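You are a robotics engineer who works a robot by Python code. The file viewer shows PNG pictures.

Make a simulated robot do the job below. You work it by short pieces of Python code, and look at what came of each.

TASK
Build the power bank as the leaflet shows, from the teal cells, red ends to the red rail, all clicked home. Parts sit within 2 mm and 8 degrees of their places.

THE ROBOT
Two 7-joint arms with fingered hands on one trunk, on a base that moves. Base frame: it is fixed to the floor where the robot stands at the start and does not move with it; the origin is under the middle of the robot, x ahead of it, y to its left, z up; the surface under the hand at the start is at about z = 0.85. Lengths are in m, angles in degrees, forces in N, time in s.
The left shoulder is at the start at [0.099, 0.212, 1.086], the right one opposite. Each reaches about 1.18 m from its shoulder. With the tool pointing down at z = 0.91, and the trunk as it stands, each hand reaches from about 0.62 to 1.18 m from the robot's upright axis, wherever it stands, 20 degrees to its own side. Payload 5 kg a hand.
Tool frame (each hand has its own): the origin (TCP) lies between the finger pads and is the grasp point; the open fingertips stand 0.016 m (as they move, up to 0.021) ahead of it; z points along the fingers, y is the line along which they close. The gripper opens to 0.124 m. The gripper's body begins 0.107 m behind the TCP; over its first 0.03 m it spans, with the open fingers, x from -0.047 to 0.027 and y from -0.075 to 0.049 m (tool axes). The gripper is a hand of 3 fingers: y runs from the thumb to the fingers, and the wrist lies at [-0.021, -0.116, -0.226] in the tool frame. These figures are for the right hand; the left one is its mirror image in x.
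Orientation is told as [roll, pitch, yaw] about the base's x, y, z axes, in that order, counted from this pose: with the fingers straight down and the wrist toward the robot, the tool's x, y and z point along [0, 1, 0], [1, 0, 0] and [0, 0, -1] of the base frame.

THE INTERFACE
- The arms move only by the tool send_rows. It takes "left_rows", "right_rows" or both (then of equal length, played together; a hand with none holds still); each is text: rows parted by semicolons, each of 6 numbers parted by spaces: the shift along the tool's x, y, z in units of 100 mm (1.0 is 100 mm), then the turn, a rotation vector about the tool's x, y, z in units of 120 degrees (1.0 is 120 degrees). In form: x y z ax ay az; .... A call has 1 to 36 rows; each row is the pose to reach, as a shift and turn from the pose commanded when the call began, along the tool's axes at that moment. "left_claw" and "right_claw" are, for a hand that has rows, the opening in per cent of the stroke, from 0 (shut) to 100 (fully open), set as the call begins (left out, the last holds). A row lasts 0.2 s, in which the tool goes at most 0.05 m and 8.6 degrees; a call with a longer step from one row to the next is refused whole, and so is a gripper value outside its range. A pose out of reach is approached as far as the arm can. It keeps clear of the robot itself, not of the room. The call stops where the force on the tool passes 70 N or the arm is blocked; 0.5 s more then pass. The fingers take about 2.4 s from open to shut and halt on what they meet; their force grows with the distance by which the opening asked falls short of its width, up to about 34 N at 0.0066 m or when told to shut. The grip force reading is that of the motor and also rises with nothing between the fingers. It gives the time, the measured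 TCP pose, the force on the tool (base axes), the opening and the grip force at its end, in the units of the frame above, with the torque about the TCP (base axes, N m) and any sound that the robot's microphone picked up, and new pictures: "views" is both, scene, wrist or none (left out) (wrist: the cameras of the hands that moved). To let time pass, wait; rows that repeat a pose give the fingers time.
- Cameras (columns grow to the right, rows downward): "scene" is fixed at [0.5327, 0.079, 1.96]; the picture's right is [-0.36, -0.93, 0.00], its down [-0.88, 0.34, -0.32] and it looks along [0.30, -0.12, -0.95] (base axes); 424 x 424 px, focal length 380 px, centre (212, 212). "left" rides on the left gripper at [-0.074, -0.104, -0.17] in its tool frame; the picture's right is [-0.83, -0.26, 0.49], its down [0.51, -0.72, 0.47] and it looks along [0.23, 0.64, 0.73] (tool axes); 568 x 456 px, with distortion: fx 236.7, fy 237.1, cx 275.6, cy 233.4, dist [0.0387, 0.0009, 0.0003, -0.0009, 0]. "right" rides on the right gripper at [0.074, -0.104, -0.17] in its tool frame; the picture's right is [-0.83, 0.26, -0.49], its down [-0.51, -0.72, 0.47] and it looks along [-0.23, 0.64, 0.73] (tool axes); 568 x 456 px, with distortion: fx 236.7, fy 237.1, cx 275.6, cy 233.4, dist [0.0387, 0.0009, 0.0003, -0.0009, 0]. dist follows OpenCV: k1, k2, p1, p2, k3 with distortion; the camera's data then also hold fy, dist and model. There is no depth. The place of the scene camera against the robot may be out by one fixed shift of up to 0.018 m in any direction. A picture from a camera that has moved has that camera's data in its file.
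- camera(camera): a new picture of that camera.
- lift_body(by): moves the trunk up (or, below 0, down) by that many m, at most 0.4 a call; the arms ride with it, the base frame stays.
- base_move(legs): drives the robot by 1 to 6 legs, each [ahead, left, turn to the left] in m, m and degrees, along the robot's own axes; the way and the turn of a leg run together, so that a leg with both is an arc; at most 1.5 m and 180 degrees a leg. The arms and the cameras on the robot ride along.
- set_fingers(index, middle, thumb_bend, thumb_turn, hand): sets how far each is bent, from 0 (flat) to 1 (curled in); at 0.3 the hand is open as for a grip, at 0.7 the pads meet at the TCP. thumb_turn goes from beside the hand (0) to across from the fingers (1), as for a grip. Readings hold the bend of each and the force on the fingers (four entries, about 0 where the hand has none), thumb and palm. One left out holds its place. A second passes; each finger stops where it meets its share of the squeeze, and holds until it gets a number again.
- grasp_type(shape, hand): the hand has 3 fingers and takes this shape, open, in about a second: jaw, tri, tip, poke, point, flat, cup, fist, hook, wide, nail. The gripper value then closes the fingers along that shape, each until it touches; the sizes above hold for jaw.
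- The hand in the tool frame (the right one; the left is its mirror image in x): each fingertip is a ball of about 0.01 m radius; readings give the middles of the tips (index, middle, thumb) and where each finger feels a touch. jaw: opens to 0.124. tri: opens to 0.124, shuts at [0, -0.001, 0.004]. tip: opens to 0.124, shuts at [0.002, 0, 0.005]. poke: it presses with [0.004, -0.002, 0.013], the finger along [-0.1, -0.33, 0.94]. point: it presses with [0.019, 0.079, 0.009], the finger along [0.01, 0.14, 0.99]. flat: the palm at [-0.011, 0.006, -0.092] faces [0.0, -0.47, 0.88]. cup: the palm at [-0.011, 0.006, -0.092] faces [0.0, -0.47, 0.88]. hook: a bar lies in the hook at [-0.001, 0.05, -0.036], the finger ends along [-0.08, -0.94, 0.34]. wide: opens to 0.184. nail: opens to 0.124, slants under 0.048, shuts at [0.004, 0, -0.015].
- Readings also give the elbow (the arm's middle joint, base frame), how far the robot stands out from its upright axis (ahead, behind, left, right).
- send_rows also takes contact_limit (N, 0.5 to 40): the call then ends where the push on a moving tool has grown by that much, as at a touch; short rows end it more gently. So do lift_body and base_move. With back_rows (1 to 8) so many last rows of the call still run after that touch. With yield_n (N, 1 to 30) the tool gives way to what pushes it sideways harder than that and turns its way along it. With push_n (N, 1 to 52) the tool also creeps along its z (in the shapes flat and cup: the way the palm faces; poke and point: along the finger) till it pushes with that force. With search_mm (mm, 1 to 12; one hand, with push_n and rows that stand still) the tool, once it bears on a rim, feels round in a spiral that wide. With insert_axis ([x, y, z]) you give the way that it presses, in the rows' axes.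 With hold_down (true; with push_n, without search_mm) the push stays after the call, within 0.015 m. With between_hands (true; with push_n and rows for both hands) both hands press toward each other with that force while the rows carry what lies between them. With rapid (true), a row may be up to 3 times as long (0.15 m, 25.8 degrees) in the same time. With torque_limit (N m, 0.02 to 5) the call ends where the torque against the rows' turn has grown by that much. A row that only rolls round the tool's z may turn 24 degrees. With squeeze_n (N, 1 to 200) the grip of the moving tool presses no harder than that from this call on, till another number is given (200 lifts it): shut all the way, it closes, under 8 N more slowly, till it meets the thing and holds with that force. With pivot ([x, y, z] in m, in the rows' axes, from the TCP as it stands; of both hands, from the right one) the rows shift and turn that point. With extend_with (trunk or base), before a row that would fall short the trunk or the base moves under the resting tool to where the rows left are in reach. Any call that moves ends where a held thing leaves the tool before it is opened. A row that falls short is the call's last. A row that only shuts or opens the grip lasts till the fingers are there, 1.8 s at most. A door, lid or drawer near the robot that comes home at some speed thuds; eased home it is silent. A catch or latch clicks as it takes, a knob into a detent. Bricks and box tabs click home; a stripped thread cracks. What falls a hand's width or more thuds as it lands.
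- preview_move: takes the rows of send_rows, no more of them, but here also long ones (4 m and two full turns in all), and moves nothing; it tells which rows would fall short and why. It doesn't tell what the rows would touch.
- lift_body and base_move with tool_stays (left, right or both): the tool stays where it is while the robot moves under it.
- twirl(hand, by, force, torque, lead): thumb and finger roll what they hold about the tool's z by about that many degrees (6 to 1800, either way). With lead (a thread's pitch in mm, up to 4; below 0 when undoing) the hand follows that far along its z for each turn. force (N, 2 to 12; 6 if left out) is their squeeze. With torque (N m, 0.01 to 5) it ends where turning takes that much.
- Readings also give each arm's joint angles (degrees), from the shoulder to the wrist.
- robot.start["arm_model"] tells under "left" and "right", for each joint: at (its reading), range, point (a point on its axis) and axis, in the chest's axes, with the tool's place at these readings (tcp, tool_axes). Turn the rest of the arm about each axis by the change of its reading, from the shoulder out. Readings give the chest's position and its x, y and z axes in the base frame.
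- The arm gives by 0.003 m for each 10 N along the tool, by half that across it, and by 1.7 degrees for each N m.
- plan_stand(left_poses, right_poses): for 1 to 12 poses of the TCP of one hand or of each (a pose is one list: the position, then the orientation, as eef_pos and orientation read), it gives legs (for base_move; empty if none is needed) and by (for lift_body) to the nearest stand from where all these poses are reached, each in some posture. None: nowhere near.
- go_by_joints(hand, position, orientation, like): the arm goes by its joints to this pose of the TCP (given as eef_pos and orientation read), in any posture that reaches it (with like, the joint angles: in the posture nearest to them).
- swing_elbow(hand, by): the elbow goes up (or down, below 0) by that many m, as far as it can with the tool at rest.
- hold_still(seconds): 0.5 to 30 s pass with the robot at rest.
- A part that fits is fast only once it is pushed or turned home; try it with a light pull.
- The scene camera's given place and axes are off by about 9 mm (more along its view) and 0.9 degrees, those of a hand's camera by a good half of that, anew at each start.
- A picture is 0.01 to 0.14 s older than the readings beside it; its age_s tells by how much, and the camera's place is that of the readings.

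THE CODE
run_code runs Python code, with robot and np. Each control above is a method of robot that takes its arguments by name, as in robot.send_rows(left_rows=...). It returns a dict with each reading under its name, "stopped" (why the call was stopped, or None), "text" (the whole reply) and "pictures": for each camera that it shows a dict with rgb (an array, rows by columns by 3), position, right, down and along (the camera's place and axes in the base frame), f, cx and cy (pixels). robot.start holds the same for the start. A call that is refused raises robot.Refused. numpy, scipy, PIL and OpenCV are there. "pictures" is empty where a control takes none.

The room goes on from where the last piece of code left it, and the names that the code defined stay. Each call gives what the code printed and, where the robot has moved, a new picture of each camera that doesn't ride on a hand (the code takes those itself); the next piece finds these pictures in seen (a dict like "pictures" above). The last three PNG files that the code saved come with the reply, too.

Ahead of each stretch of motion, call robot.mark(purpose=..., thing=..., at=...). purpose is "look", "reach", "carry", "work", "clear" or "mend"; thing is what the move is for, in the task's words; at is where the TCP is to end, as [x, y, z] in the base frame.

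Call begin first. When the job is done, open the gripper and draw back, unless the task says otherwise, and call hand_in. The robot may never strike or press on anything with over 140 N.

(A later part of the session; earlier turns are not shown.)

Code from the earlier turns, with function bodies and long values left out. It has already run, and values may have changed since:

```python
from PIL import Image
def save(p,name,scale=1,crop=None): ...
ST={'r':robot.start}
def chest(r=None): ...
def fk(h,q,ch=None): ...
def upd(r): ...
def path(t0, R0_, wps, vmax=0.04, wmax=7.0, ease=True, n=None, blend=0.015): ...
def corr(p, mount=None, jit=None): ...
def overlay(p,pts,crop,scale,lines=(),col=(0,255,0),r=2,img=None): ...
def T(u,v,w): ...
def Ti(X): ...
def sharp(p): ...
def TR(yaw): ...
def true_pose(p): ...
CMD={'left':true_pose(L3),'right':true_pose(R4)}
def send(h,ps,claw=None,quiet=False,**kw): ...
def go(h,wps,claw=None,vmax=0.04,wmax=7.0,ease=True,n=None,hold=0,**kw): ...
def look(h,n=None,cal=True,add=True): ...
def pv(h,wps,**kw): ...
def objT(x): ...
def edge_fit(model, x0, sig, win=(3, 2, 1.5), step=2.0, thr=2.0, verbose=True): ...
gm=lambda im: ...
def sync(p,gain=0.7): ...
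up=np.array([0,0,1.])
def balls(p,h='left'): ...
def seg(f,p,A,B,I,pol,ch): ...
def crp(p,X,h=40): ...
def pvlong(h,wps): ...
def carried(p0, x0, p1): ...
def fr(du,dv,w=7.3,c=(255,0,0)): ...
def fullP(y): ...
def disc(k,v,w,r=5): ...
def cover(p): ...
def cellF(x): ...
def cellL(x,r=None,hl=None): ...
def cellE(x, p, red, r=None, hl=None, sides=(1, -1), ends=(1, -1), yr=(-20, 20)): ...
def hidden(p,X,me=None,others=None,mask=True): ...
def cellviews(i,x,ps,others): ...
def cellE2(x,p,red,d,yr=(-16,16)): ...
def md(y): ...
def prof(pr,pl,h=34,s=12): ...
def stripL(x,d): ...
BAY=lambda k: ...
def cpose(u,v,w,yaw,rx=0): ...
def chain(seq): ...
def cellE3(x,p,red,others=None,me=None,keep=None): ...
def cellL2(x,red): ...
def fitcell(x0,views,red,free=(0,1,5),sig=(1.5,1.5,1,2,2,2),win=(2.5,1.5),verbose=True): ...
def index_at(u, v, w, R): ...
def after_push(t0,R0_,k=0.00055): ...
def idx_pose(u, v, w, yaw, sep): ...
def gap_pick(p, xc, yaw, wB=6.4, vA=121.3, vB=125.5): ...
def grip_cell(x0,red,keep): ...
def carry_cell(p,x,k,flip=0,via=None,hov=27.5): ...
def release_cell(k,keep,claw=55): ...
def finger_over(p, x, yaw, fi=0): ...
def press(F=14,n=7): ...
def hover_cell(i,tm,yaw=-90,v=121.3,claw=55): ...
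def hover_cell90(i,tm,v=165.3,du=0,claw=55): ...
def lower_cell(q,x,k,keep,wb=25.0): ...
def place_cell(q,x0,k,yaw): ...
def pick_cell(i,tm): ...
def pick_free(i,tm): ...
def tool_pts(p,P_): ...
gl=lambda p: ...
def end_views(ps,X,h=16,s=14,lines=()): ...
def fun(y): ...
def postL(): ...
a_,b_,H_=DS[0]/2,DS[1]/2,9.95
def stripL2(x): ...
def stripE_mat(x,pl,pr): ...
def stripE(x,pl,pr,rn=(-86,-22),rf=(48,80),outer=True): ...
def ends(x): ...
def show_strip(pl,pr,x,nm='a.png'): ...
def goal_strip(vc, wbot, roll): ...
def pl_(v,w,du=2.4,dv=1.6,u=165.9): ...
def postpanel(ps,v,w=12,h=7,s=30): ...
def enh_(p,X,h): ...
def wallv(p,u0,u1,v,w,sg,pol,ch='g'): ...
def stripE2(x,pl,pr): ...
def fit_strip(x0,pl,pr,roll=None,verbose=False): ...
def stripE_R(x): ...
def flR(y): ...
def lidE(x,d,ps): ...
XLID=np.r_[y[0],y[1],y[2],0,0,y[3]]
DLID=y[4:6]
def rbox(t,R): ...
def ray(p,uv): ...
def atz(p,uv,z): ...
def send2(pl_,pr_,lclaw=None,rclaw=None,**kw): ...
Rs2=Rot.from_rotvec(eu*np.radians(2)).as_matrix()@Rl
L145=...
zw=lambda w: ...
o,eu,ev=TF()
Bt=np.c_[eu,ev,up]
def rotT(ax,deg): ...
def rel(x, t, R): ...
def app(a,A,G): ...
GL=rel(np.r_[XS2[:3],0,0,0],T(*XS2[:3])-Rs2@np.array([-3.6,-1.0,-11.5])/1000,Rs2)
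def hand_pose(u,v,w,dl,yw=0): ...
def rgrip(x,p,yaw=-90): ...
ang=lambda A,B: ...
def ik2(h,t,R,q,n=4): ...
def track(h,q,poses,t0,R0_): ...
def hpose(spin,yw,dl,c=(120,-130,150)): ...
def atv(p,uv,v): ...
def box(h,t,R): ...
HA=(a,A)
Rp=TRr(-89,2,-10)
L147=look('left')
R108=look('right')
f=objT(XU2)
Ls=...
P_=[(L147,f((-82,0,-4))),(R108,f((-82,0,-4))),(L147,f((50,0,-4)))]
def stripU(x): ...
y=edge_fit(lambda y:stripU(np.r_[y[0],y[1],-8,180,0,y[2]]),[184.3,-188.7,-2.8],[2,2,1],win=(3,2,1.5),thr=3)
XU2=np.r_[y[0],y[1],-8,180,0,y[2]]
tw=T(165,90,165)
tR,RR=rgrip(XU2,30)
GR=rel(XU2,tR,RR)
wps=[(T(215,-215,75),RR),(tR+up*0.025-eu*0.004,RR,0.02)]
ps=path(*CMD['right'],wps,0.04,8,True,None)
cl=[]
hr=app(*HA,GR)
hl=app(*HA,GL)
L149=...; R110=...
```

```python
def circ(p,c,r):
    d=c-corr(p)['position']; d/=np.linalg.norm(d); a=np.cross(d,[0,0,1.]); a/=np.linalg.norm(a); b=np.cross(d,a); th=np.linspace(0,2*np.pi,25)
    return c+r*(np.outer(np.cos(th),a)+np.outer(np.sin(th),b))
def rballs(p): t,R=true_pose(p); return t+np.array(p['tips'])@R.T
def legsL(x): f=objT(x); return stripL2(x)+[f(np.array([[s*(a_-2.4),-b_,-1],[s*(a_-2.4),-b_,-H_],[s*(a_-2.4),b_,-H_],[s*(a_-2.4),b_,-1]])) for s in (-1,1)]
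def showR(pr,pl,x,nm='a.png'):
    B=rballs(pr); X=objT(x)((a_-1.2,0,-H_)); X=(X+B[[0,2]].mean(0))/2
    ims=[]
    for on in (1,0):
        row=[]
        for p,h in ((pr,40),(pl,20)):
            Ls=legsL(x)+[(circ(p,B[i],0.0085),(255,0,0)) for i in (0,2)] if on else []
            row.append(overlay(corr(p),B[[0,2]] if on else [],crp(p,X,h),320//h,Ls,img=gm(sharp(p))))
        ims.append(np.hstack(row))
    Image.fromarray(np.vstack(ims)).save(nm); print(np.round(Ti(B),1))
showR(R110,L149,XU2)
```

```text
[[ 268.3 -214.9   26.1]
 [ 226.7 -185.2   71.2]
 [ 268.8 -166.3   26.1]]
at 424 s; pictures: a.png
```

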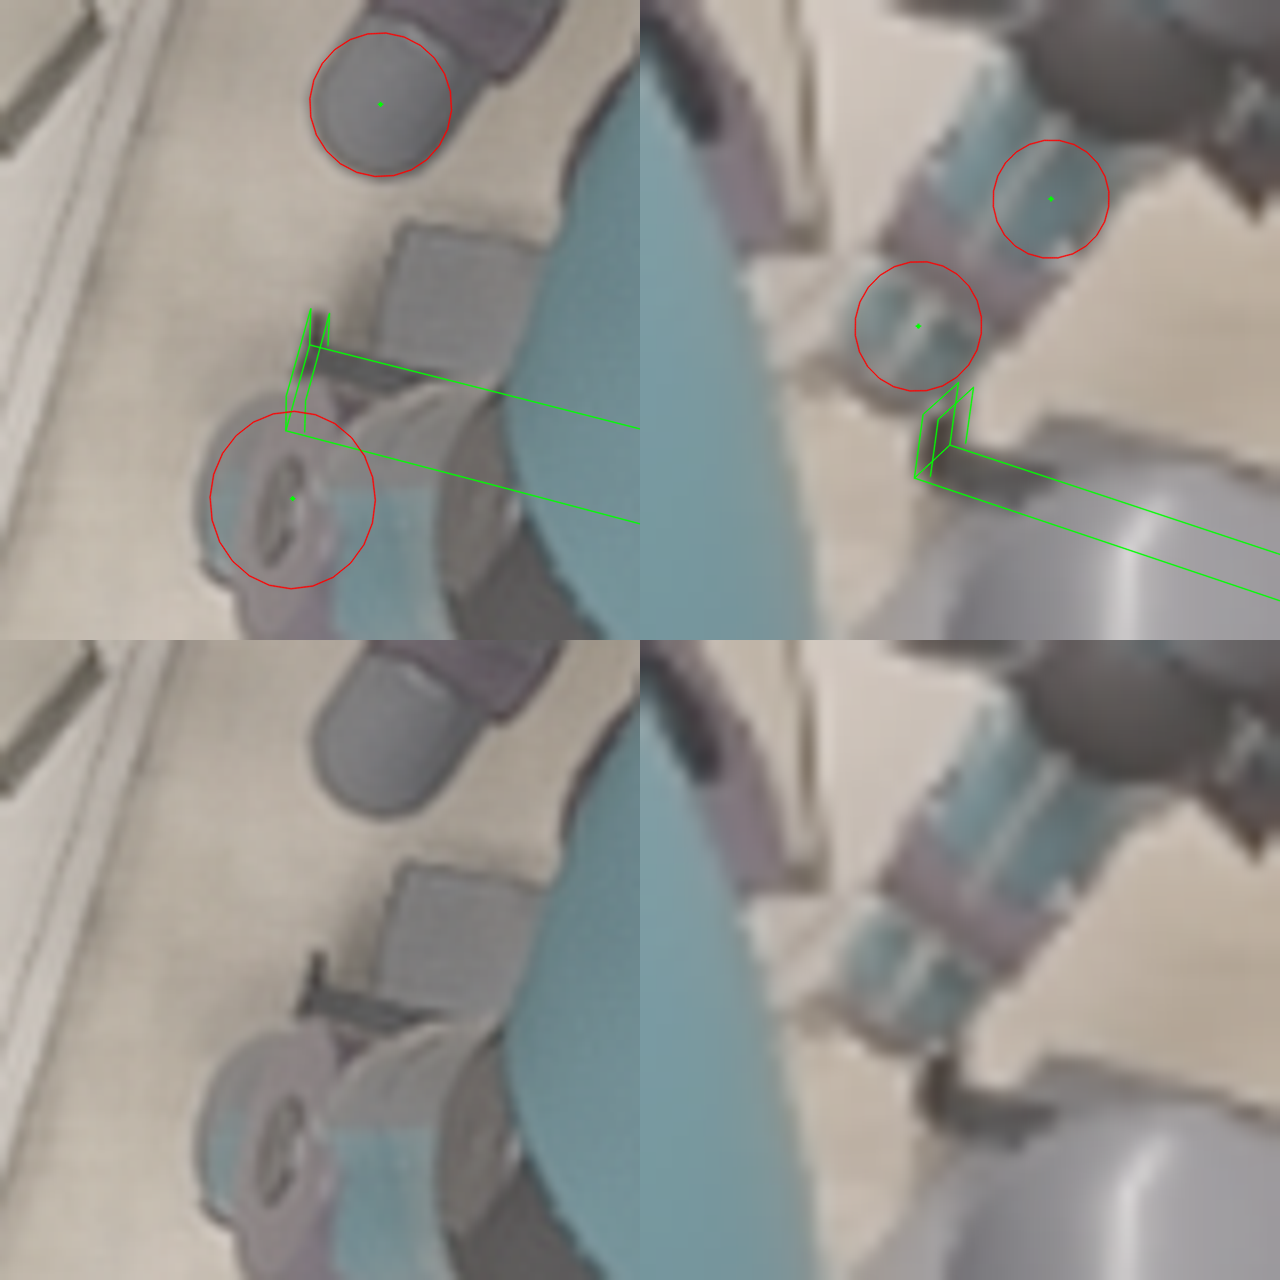

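```python
sync(R110,0.6)
t,R=true_pose(R110); B=rballs(R110); m=B[[0,2]].mean(0)
D_=rotT((0,0,1),-2.5); goal=T(271.7,-193.3,0.6)
tg=goal+D_@(t-m); Rg=D_@CMD['right'][1]
r=go('right',[(tg+up*0.009,Rg,0.008),(tg,Rg,0.003)],hold=1,contact_limit=4)
L150=look('left'); R111=look('right'); showR(R111,L150,XU2)
```

```text
t 425.6 stop: None | right T [ 268.  -194.1    4.9] z 0.8725 [29.9, 0.1, -105.9] F [0.2, 0.7, -0.5] open 0.0265 g 0.1 [0.0, 0.0, 0.0, 0.0, 0.1, 0.0]
pic 306 left 39 0 med 0.09 jit [0.58 1.09 0.23] [-0.08  0.02  0.04] sd [0.25 0.23 0.31] | T [164.86  90.45 163.59] [-49.69 -30.19 -58.81] | true-cmd [-0.14  0.45 -1.41] [0.22 0.03 0.16]
pic 307 right 8 0 med 0.08 jit [ 1.93  0.92 -0.6 ] [-0.   -0.02 -0.07] sd [0.18 0.11 0.57] | T [ 269.99 -193.2     4.42] [  29.93    0.13 -105.92] | true-cmd [1.24 0.62 0.52] [0.03 0.03 0.16]
[[ 271.7 -217.     1.1]
 [ 231.3 -185.6   46.3]
 [ 274.2 -168.4    1.1]]
at 426 s; pictures: scene, a.png
```

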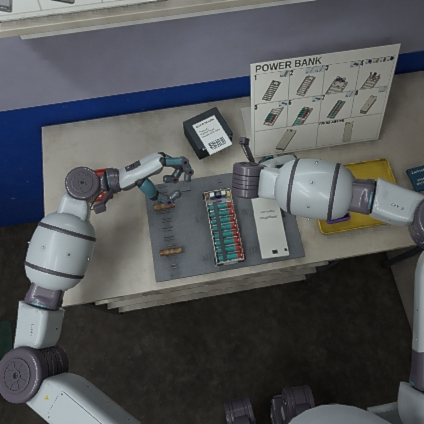

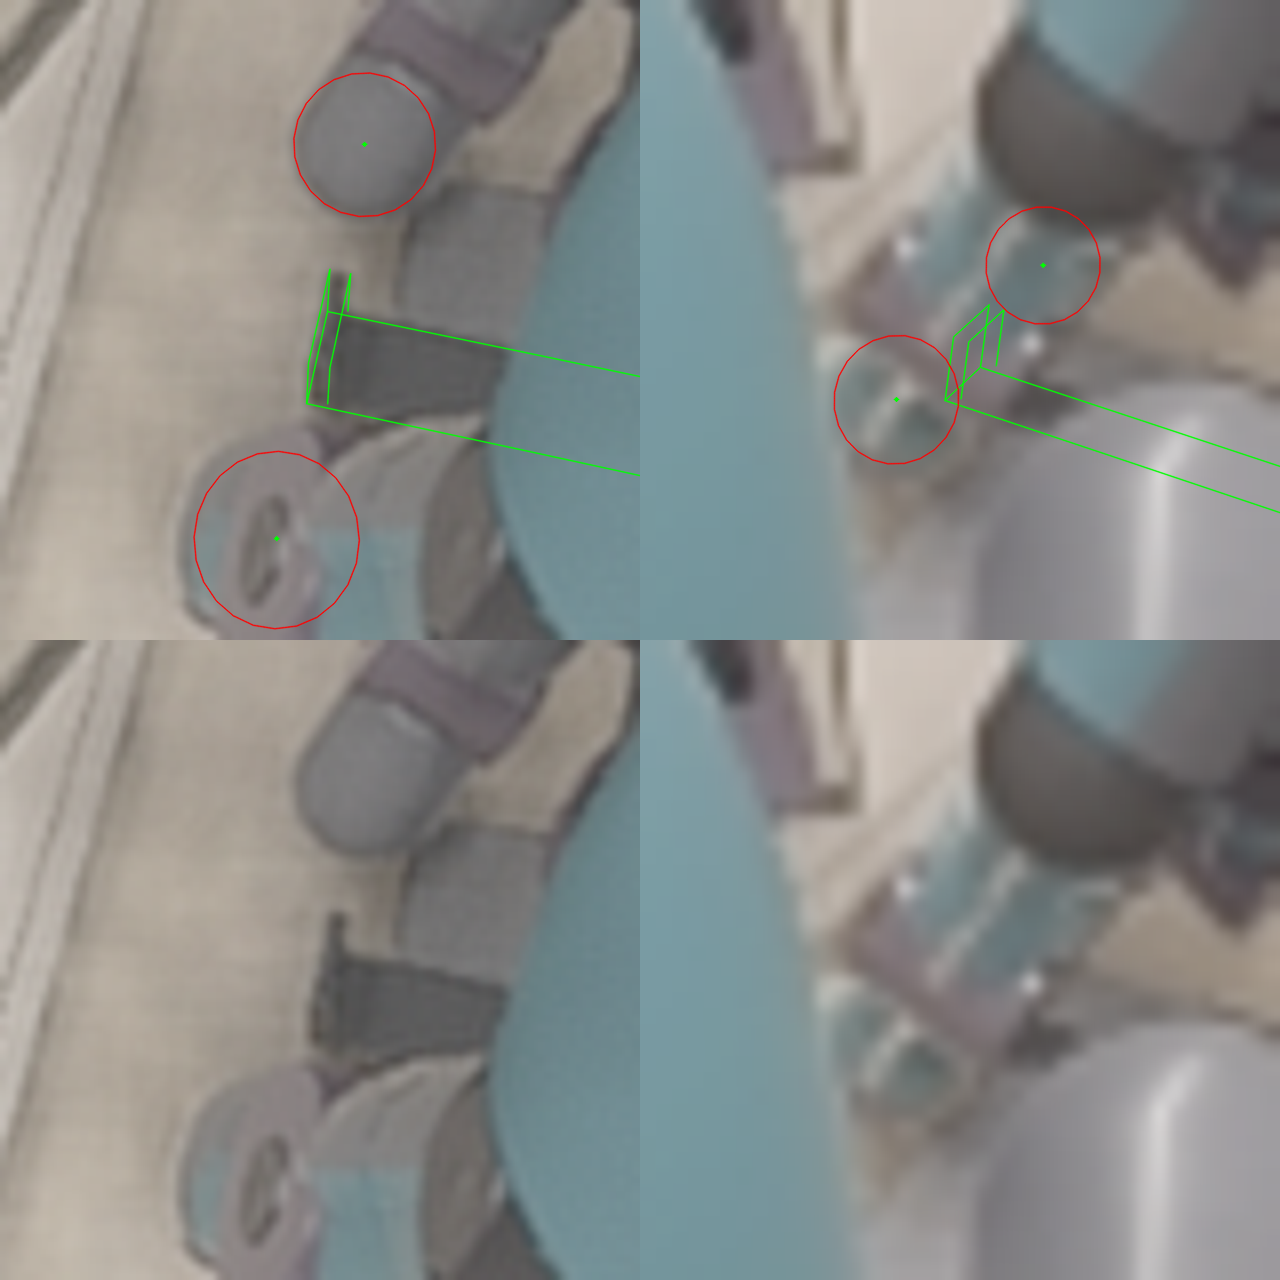

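```python
t0,R0_=CMD['right']; tg=t0+Bt@np.array([-1.2,-0.3,-1.7])/1000
r=send('right',[(tg,R0_)]*2,contact_limit=4)
R112=look('right'); print(np.round(Ti(rballs(R112)),1))
m=Ti(rballs(R112)[[0,2]].mean(0))
if abs(m[0]+0.5-272.4)<1.2 and m[2]<0.8:
    r=send('right',[CMD['right']]*4,claw=0,squeeze_n=8)
    print(r['right_fingertips'])
    L151=look('left'); R113=look('right'); showR(R113,L151,XU2)
```

```text
t 426.2 stop: None | right T [ 267.7 -194.6    3.7] z 0.8713 [30.0, 0.3, -105.8] F [1.0, -0.8, 1.3] open 0.0265 g 0.0 [1.6, 0.0, 0.0, 0.0, 0.1, 0.0]
   > right_touch: [[-0.0065, 0.0233, 0.0087], -, -]
pic 308 right 8 0 med 0.12 jit [ 1.84  0.51 -0.62] [-0.01 -0.03 -0.06] sd [0.18 0.11 0.57] | T [ 268.92 -193.72    3.35] [  29.97    0.25 -105.89] | true-cmd [1.37 0.4  1.15] [ 0.14 -0.04  0.18]
[[ 270.6 -217.5   -0. ]
 [ 230.2 -186.2   45.2]
 [ 273.1 -168.9    0.1]]
t 427.6 stop: None | right T [ 267.7 -195.     2.5] z 0.8701 [29.8, 0.2, -105.9] F [0.9, 0.4, 0.7] open 0.01 g 3.5 [6.3, 0.0, 0.1, 0.1, 6.9, 0.0]
   > left_mean force: [0.1, 0.04, 0.11]
   > right_mean force: [0.7, 0.23, 1.27]
   > right_touch: [[0.0034, 0.0059, 0.0041], -, [-0.0008, -0.0065, 0.0039]]
[[0.0034, 0.0126, 0.0051], [-0.0131, -0.005, -0.06], [0.0011, -0.0129, 0.0023]]
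pic 309 left 43 0 med 0.11 jit [0.44 1.07 0.11] [-0.1  -0.03  0.12] sd [0.21 0.22 0.3 ] | T [164.87  90.43 163.36] [-49.67 -30.23 -58.74] | true-cmd [-0.13  0.43 -1.64] [ 0.19 -0.    0.24]
pic 310 right 9 0 med 0.17 jit [ 1.85  0.66 -0.7 ] [-0.01 -0.02 -0.06] sd [0.17 0.11 0.57] | T [ 268.99 -193.82    2.37] [  29.83    0.22 -105.96] | true-cmd [1.44 0.3  0.17] [0.15 0.1  0.11]
[[ 273.2 -206.9   -0.4]
 [ 228.4 -185.    47.9]
 [ 272.3 -181.2    1. ]]
at 428 s; pictures: scene, a.png
```

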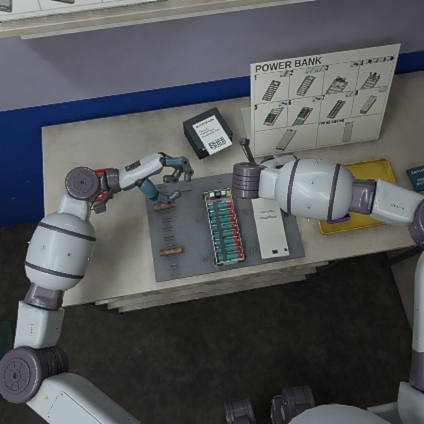

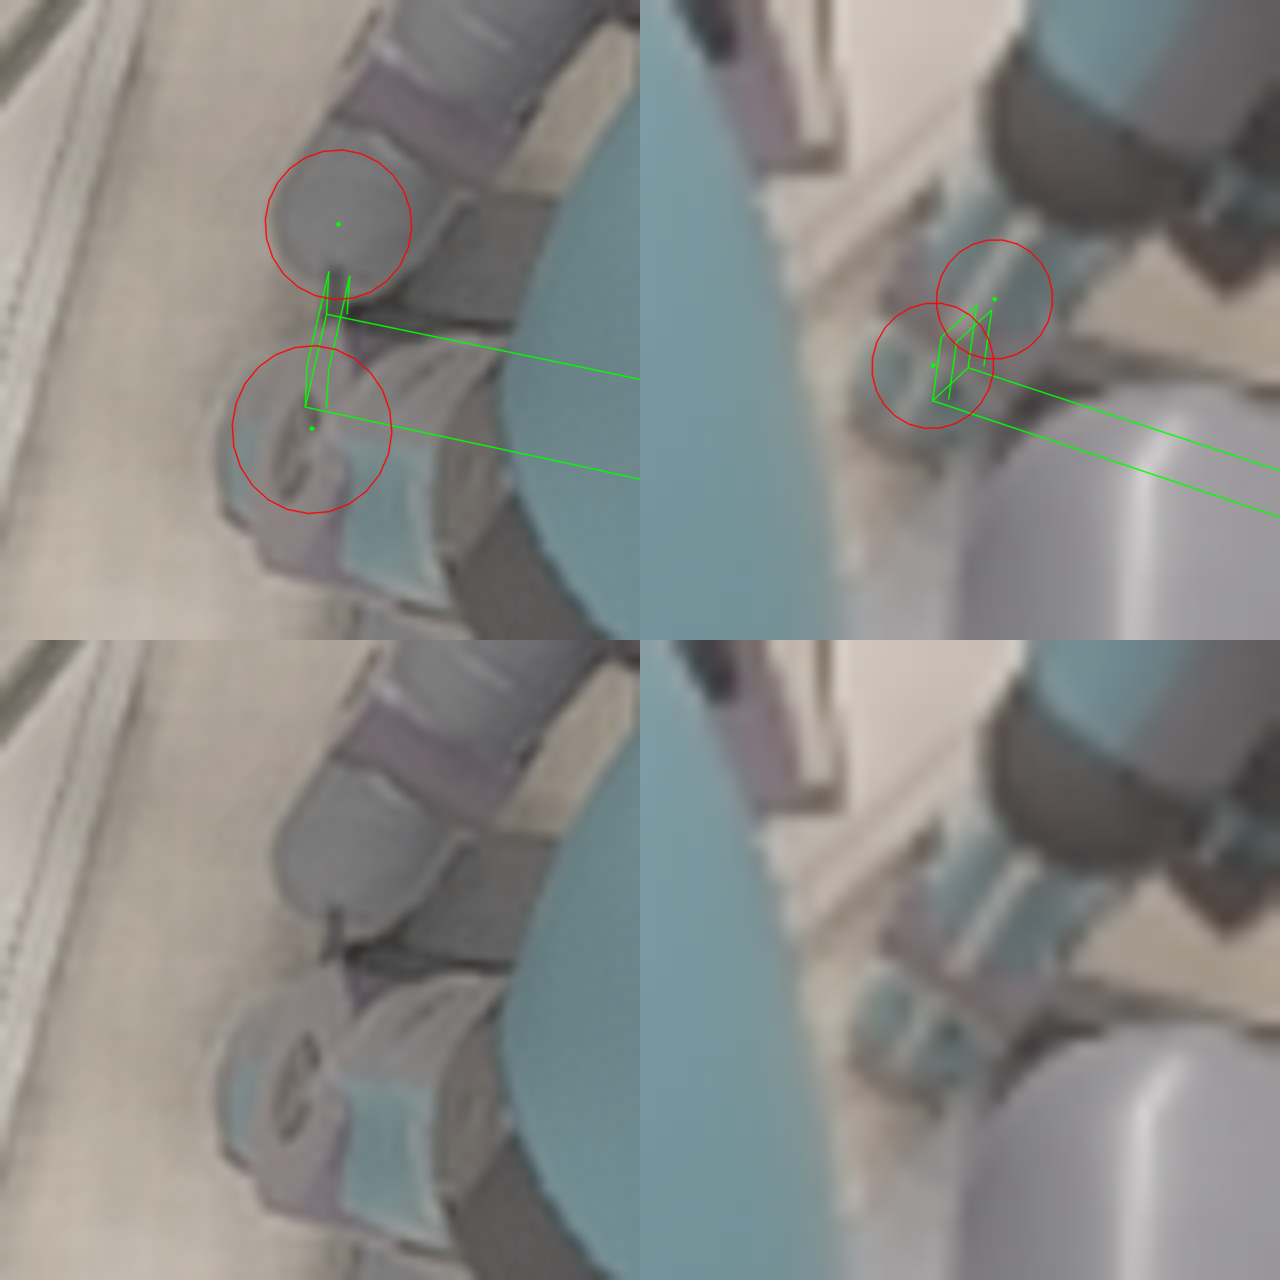

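```python
r=upd(robot.hold_still(seconds=2)); print(r['right_fingertips'],r['right_opening'],r['right_finger forces'],r.get('right_touch'))
R114=look('right'); L152=look('left')
f=objT(XU2); Ls=legsL(XU2)
P_=[(R111,f((10,0,0))),(R113,f((10,0,0))),(R114,f((10,0,0))),(L152,f((-85,0,-8)))]
Image.fromarray(np.vstack([np.hstack([overlay(corr(p),[],crp(p,X,40 if p['hand']=='right' else 20),5 if p['hand']=='right' else 10,L_,img=gm(sharp(p))) for p,X in P_]) for L_ in (Ls,[])])).save('a.png')
```

```text
[[0.0029, 0.0137, 0.0047], [-0.012, -0.0037, -0.0642], [0.001, -0.0154, 0.0027]] 0.0109 [2.7, 0.0, 0.1, 0.0, 3.3, 0.0] [[0.0022, 0.0073, 0.0037], None, [-0.0013, -0.0074, 0.0039]]
pic 311 right 9 0 med 0.19 jit [ 1.89  0.67 -0.69] [-0.01 -0.02 -0.06] sd [0.17 0.11 0.56] | T [ 269.01 -193.89    2.45] [  29.83    0.21 -105.96] | true-cmd [1.46 0.23 0.25] [0.14 0.09 0.12]
pic 312 left 41 0 med 0.12 jit [0.59 1.09 0.26] [-0.07  0.02  0.06] sd [0.23 0.22 0.3 ] | T [164.97  90.47 163.56] [-49.69 -30.18 -58.78] | true-cmd [-0.03  0.47 -1.44] [0.22 0.04 0.18]
at 430 s; pictures: scene, a.png
```

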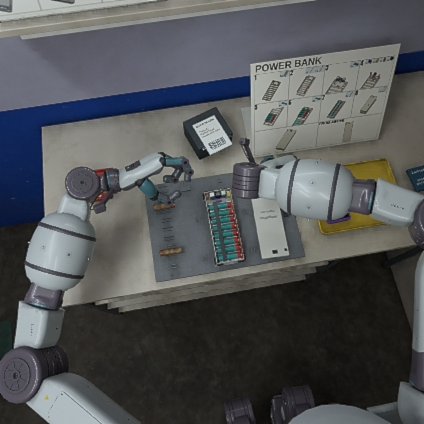

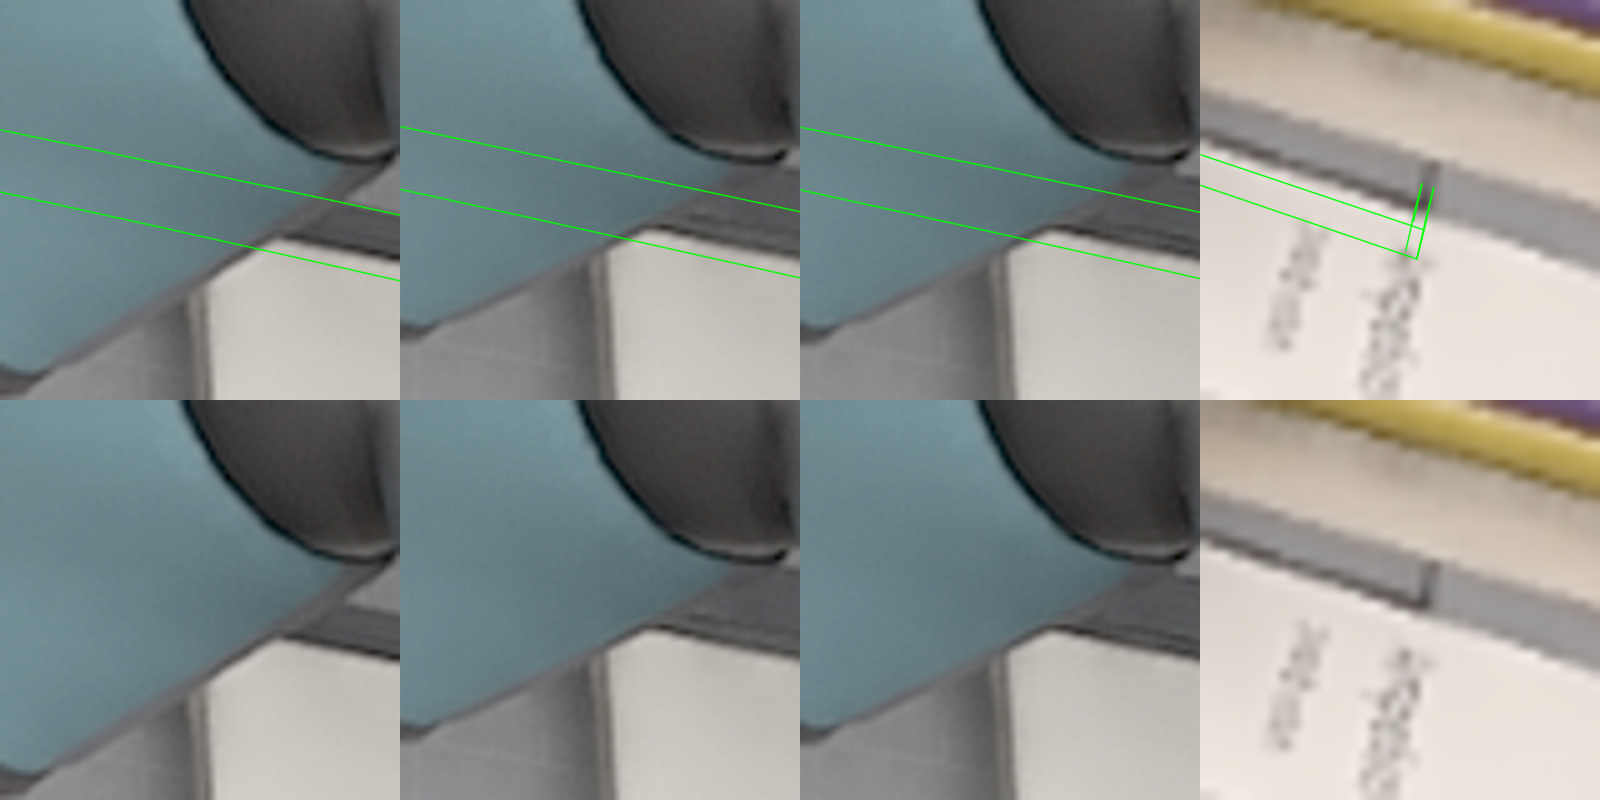

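```python
row=[overlay(corr(p),[],(355,300,445,365),9,[],img=gm(sharp(p))) for p in (R113,R114)]
row2=[overlay(corr(p),[],(265,275,355,340),9,[],img=gm(sharp(p))) for p in (L151,L152)]
Image.fromarray(np.vstack([np.hstack(row),np.hstack(row2)])).save('a.png')
```

```text
at 430 s; pictures: a.png
```

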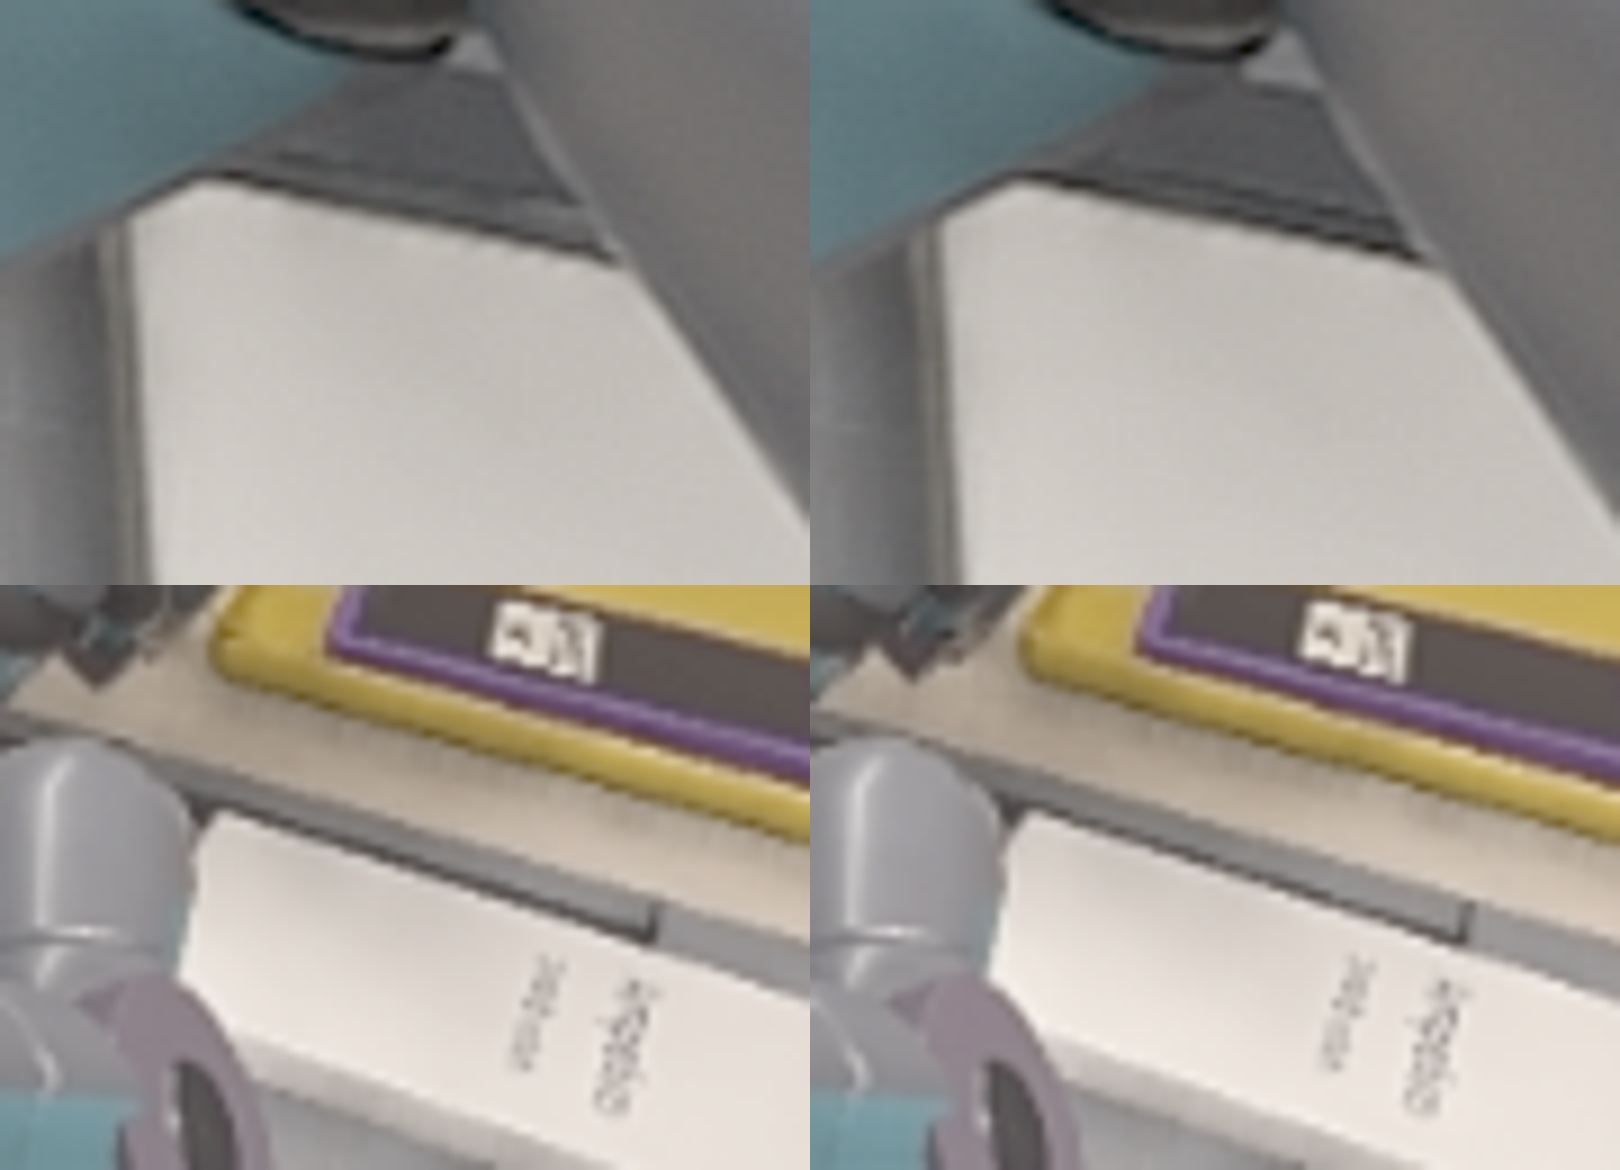

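```python
t0,R0_=CMD['right']
robot.mark(purpose='mend',thing='right strip',at=[float(a) for a in hr[0]])
r=go('right',[(t0+up*0.012,R0_,0.005),(t0+up*0.034-eu*0.006,R0_,0.01)],squeeze_n=10,hold=1)
print(r['right_fingertips'])
R115=look('right'); L153=look('left')
x1=carried(R114,XU2,R115); print(x1)
f=objT(x1); Ls=legsL(x1)
ims=[overlay(corr(L153),[],(250,260,360,335),8,L_,img=gm(sharp(L153))) for L_ in (Ls,[])]
ims2=[overlay(corr(R115),[],(260,260,480,410),4,L_,img=gm(sharp(R115))) for L_ in (Ls,[])]
Image.fromarray(np.vstack([np.hstack(ims),np.hstack(ims2)])).save('a.png')
```

```text
t 431.1 stop: None | right T [ 260.4 -195.2   36.7] z 0.9043 [30.1, 0.1, -105.8] F [0.4, 0.0, -0.1] open 0.0108 g 4.4 [3.0, 0.0, 0.0, 0.0, 3.0, 0.0]
   > right_touch: [[0.0016, 0.0057, 0.0039], -, [0.0006, -0.0053, 0.0041]]
[[0.0029, 0.0137, 0.0047], [-0.0135, -0.0027, -0.0669], [-0.0002, -0.0136, 0.0036]]
pic 313 right 13 0 med 0.11 jit [ 2.59  1.01 -0.34] [ 0.01 -0.06 -0.09] sd [0.16 0.13 0.51] | T [ 262.32 -193.9    36.6 ] [  30.07    0.17 -105.91] | true-cmd [0.77 0.22 0.4 ] [ 0.03 -0.12  0.17]
pic 314 left 40 0 med 0.10 jit [0.62 1.08 0.22] [-0.08  0.    0.04] sd [0.24 0.23 0.31] | T [164.89  90.55 163.64] [-49.68 -30.2  -58.81] | true-cmd [-0.11  0.55 -1.36] [0.21 0.02 0.16]
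[ 177.1791 -188.6793   25.8032  179.9456   -0.2304   -3.0742]
at 431 s; pictures: scene, a.png
```

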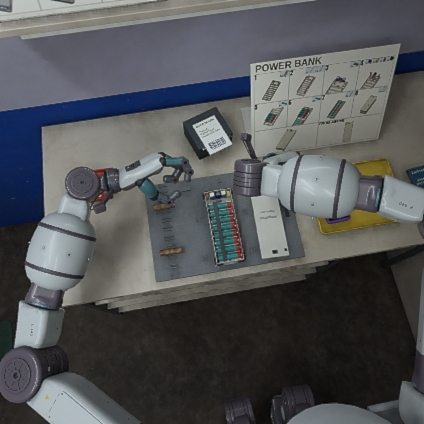

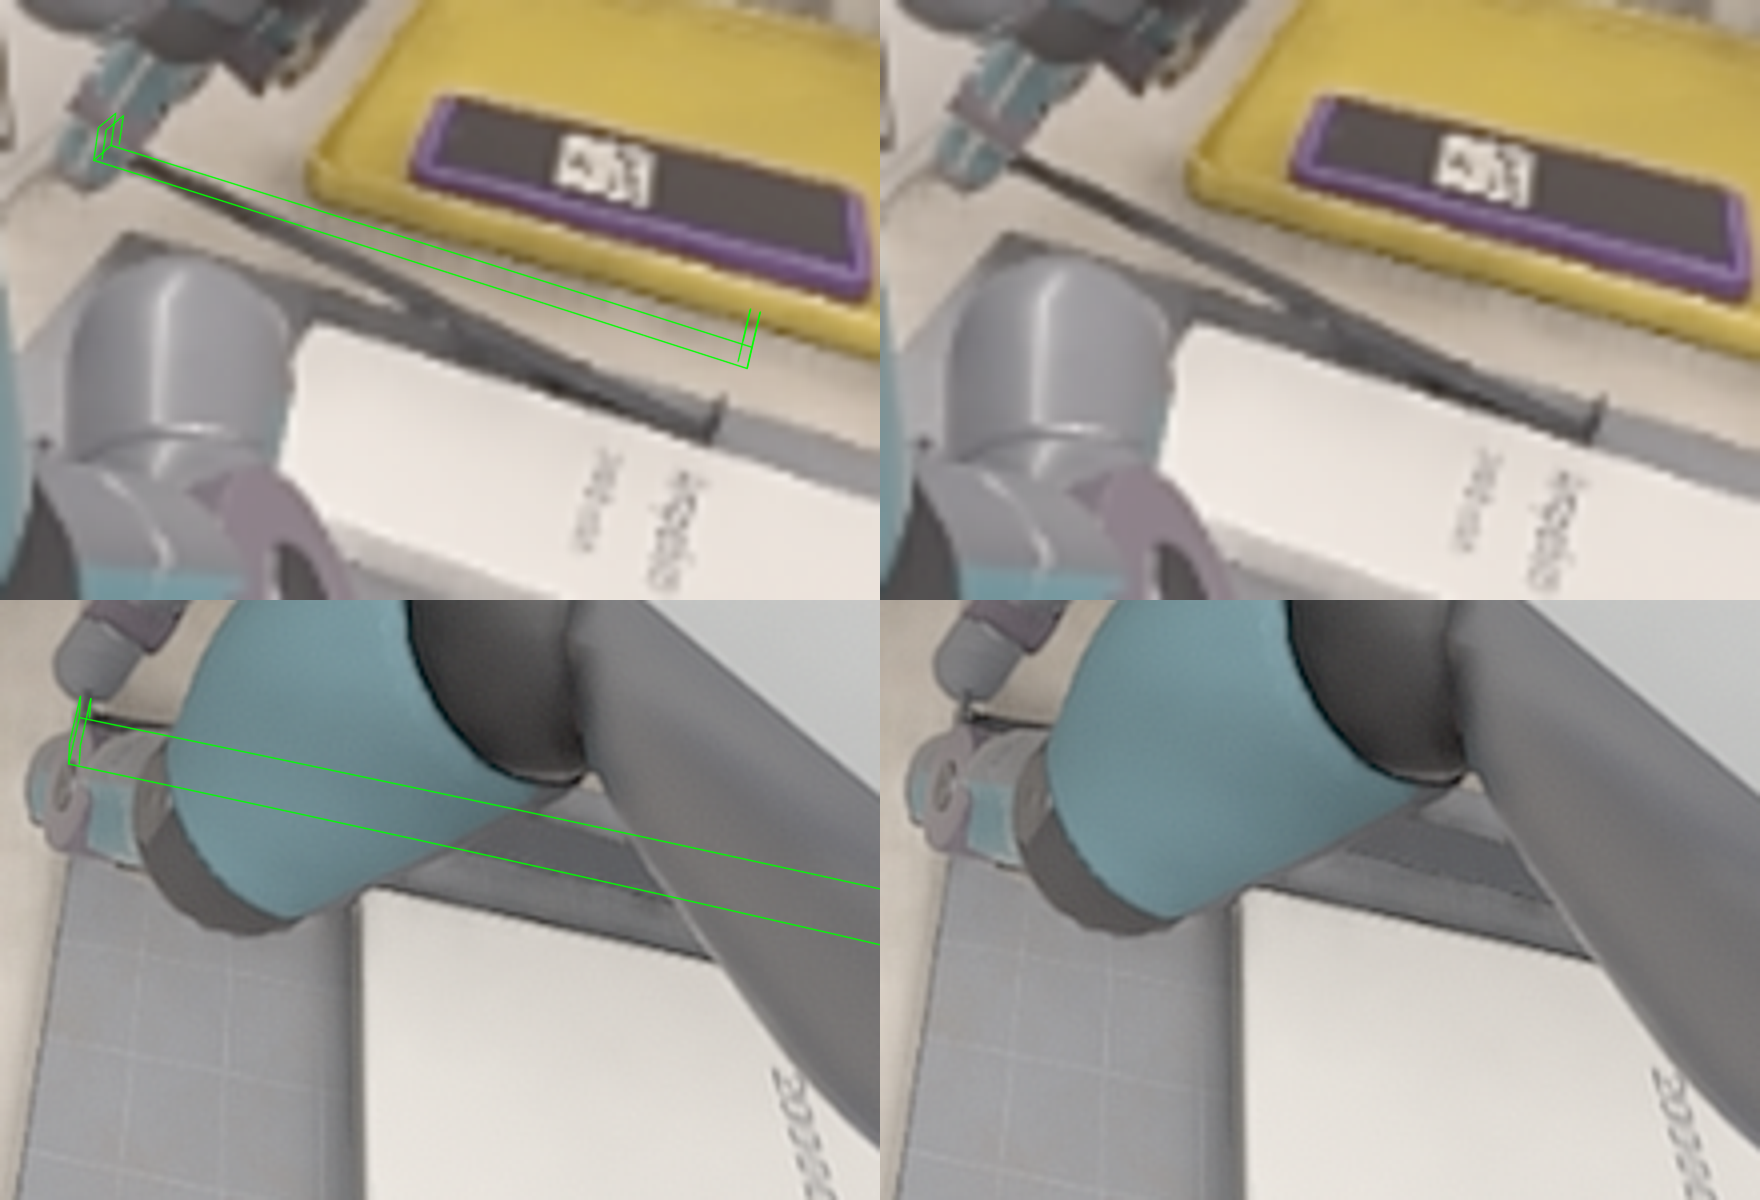

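```python
PG=np.array([1.2,0,4.0])/1000
t,R=true_pose(R115); G0=Ti(t+R@PG); print('G',np.round(G0,1))
def gp(u,v,w,p,yw=-2.5):
    R=rotT((0,0,1),yw)@rotT((0,1,0),-p)@TR(-90); return T(u,v,w)-R@PG,R
qR=np.array(ST['r']['right_joint angles']); CH=chest()
for v in (-114,-205):
  for p1,p2 in ((30,30),(45,45),(45,30),(45,15),(60,45),(60,60),(45,0)):
    w1=[gp(235,-185,178,p1),gp(220,v,176,p1),gp(145,v,176,p1)]
    q,m,e,dq=track('right',qR,w1,*CMD['right'])
    w2=[gp(60,v,125,(p1+p2)/2),gp(12,v,60,p2),gp(0,v,14,p2)]
    q2,m2,e2,dq2=track('right',q,w2,*w1[-1])
    print(v,p1,p2,np.round(q).astype(int),m,e,'|',np.round(q2).astype(int),m2,e2,'elbow',np.round(fk('right',q2)[2][3],2))
# holes of the lid
for nm,uv in (('big',[(1061,572),(1106,560),(1136,584),(1110,626)]),('small',[(988,487),(1014,479),(1035,501),(1008,510)])):
    print(nm,[np.round(Ti(atz(L145,np.array(a)/2-.25,zw(1.65)))[:2]).tolist() for a in uv])
print(np.round(Ti(stripL(XLID,DLID)[0]),1))
```

```text
G [ 265.3 -194.2   33.7]
-114 30 30 [ 160   18 -113  104  -93  107   -2] 8 0.1 | [ 154   14 -119  126  -93  102   27] 9 0.0 elbow [ 0.58 -0.4   1.3 ]
-114 45 45 [ 159   18 -114  112 -104  107   12] 8 0.2 | [ 155    9 -124  130 -101  104   43] 8 0.2 elbow [ 0.59 -0.35  1.31]
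-114 45 30 [ 159   18 -114  112 -104  107   12] 8 0.2 | [ 154   14 -119  126  -93  102   27] 8 0.2 elbow [ 0.58 -0.4   1.3 ]
-114 45 15 [ 159   18 -114  112 -104  107   12] 8 0.2 | [ 153   17 -117  120  -83  101   11] 8 0.1 elbow [ 0.57 -0.42  1.29]
-114 60 45 [ 159   16 -118  117 -114  110   26] 5 0.2 | [ 155    9 -124  130 -101  104   43] 6 0.1 elbow [ 0.59 -0.35  1.31]
-114 60 60 [ 159   16 -118  117 -114  110   26] 5 0.2 | [ 155    1 -131  132 -106  107   60] 4 0.0 elbow [ 0.6  -0.29  1.31]
-114 45 0 [ 159   18 -114  112 -104  107   12] 8 0.2 | [ 153   18 -117  112  -73  102   -3] 8 0.1 elbow [ 0.57 -0.42  1.29]
-205 30 30 [ 160   29 -113  111  -98  107   -6] 8 0.1 | [ 154   27 -122  133 -100  103   22] 8 0.0 elbow [ 0.54 -0.49  1.28]
-205 45 45 [ 159   30 -115  118 -110  108    7] 7 0.2 | [ 155   22 -128  137 -110  105   39] 7 0.2 elbow [ 0.55 -0.46  1.29]
-205 45 30 [ 159   30 -115  118 -110  108    7] 7 0.2 | [ 154   27 -122  133 -100  103   22] 7 0.1 elbow [ 0.54 -0.49  1.28]
-205 45 15 [ 159   30 -115  118 -110  108    7] 7 0.2 | [ 154   29 -119  126  -90  103    7] 7 0.1 elbow [ 0.53 -0.51  1.28]
-205 60 45 [ 159   28 -120  123 -122  109   21] 6 0.2 | [ 155   21 -128  137 -110  105   39] 5 0.2 elbow [ 0.55 -0.46  1.29]
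-205 60 60 [ 159   28 -120  123 -122  109   21] 6 0.2 | [ 153   14 -134  139 -117  111   57] 3 0.0 elbow [ 0.58 -0.4   1.29]
-205 45 0 [ 159   30 -115  118 -110  108    7] 7 0.2 | [ 154   29 -119  118  -79  103   -7] 7 0.1 elbow [ 0.53 -0.51  1.28]
big [[-3.0, -142.0], [-13.0, -141.0], [-14.0, -134.0], [-3.0, -126.0]]
small [[-4.0, -171.0], [-11.0, -170.0], [-11.0, -162.0], [-4.0, -162.0]]
[[ -24.2 -172.9    1.6]
 [ 196.9 -181.3    1.6]
 [ 199.9 -101.9    1.6]
 [ -21.2  -93.5    1.6]
 [ -24.2 -172.9    1.6]]
at 431 s; pictures: none, as the robot has not moved
```

```python
w1=[gp(260,-195,110,35)+(0.022,),gp(248,-195,160,42)+(0.015,),gp(234,-195,176,45)+(0.007,)]
if pv('right',w1):
    robot.mark(purpose='mend',thing='right strip',at=[float(a) for a in w1[-1][0]])
    r=go('right',w1,hold=2)
    print(r['right_fingertips'],r['right_joint angles'])
    L154=look('left'); R116=look('right'); save(L154,'a.png',2); save(R116,'b.png',2)
```

```text
11 every row is in reach
t 433.7 stop: None | right T [ 229.1 -197.   178.2] z 1.0458 [44.8, -0.1, -102.7] F [-0.2, 0.4, 0.2] open 0.0104 g 4.0 [3.0, 0.0, 0.0, 0.0, 3.1, 0.0]
   > left_mean force: [-0.14, -0.31, -0.02]
   > right_mean force: [0.17, -0.08, -0.2]
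   > right_touch: [[0.0031, 0.0059, 0.0043], -, [0.0024, -0.0067, 0.0042]]
[[0.0029, 0.0137, 0.0047], [-0.013, -0.004, -0.0671], [0.0017, -0.0151, 0.0032]] [151.4, 27.4, -110.3, 104.5, -117.5, 106.2, -2.8]
pic 315 left 42 0 med 0.13 jit [0.54 0.94 0.18] [-0.11 -0.02  0.09] sd [0.22 0.22 0.3 ] | T [165.09  90.35 163.27] [-49.68 -30.18 -58.76] | true-cmd [ 0.09  0.35 -1.73] [0.23 0.04 0.21]
pic 316 right 30 0 med 0.12 jit [ 1.66  2.1  -0.29] [ 0.17 -0.15 -0.02] sd [0.34 0.34 0.37] | T [ 230.61 -194.34  177.79] [  44.93    0.05 -102.72] | true-cmd [ 0.29  0.5  -0.19] [0.07 0.06 0.2 ]
at 434 s; pictures: scene, a.png, b.png
```

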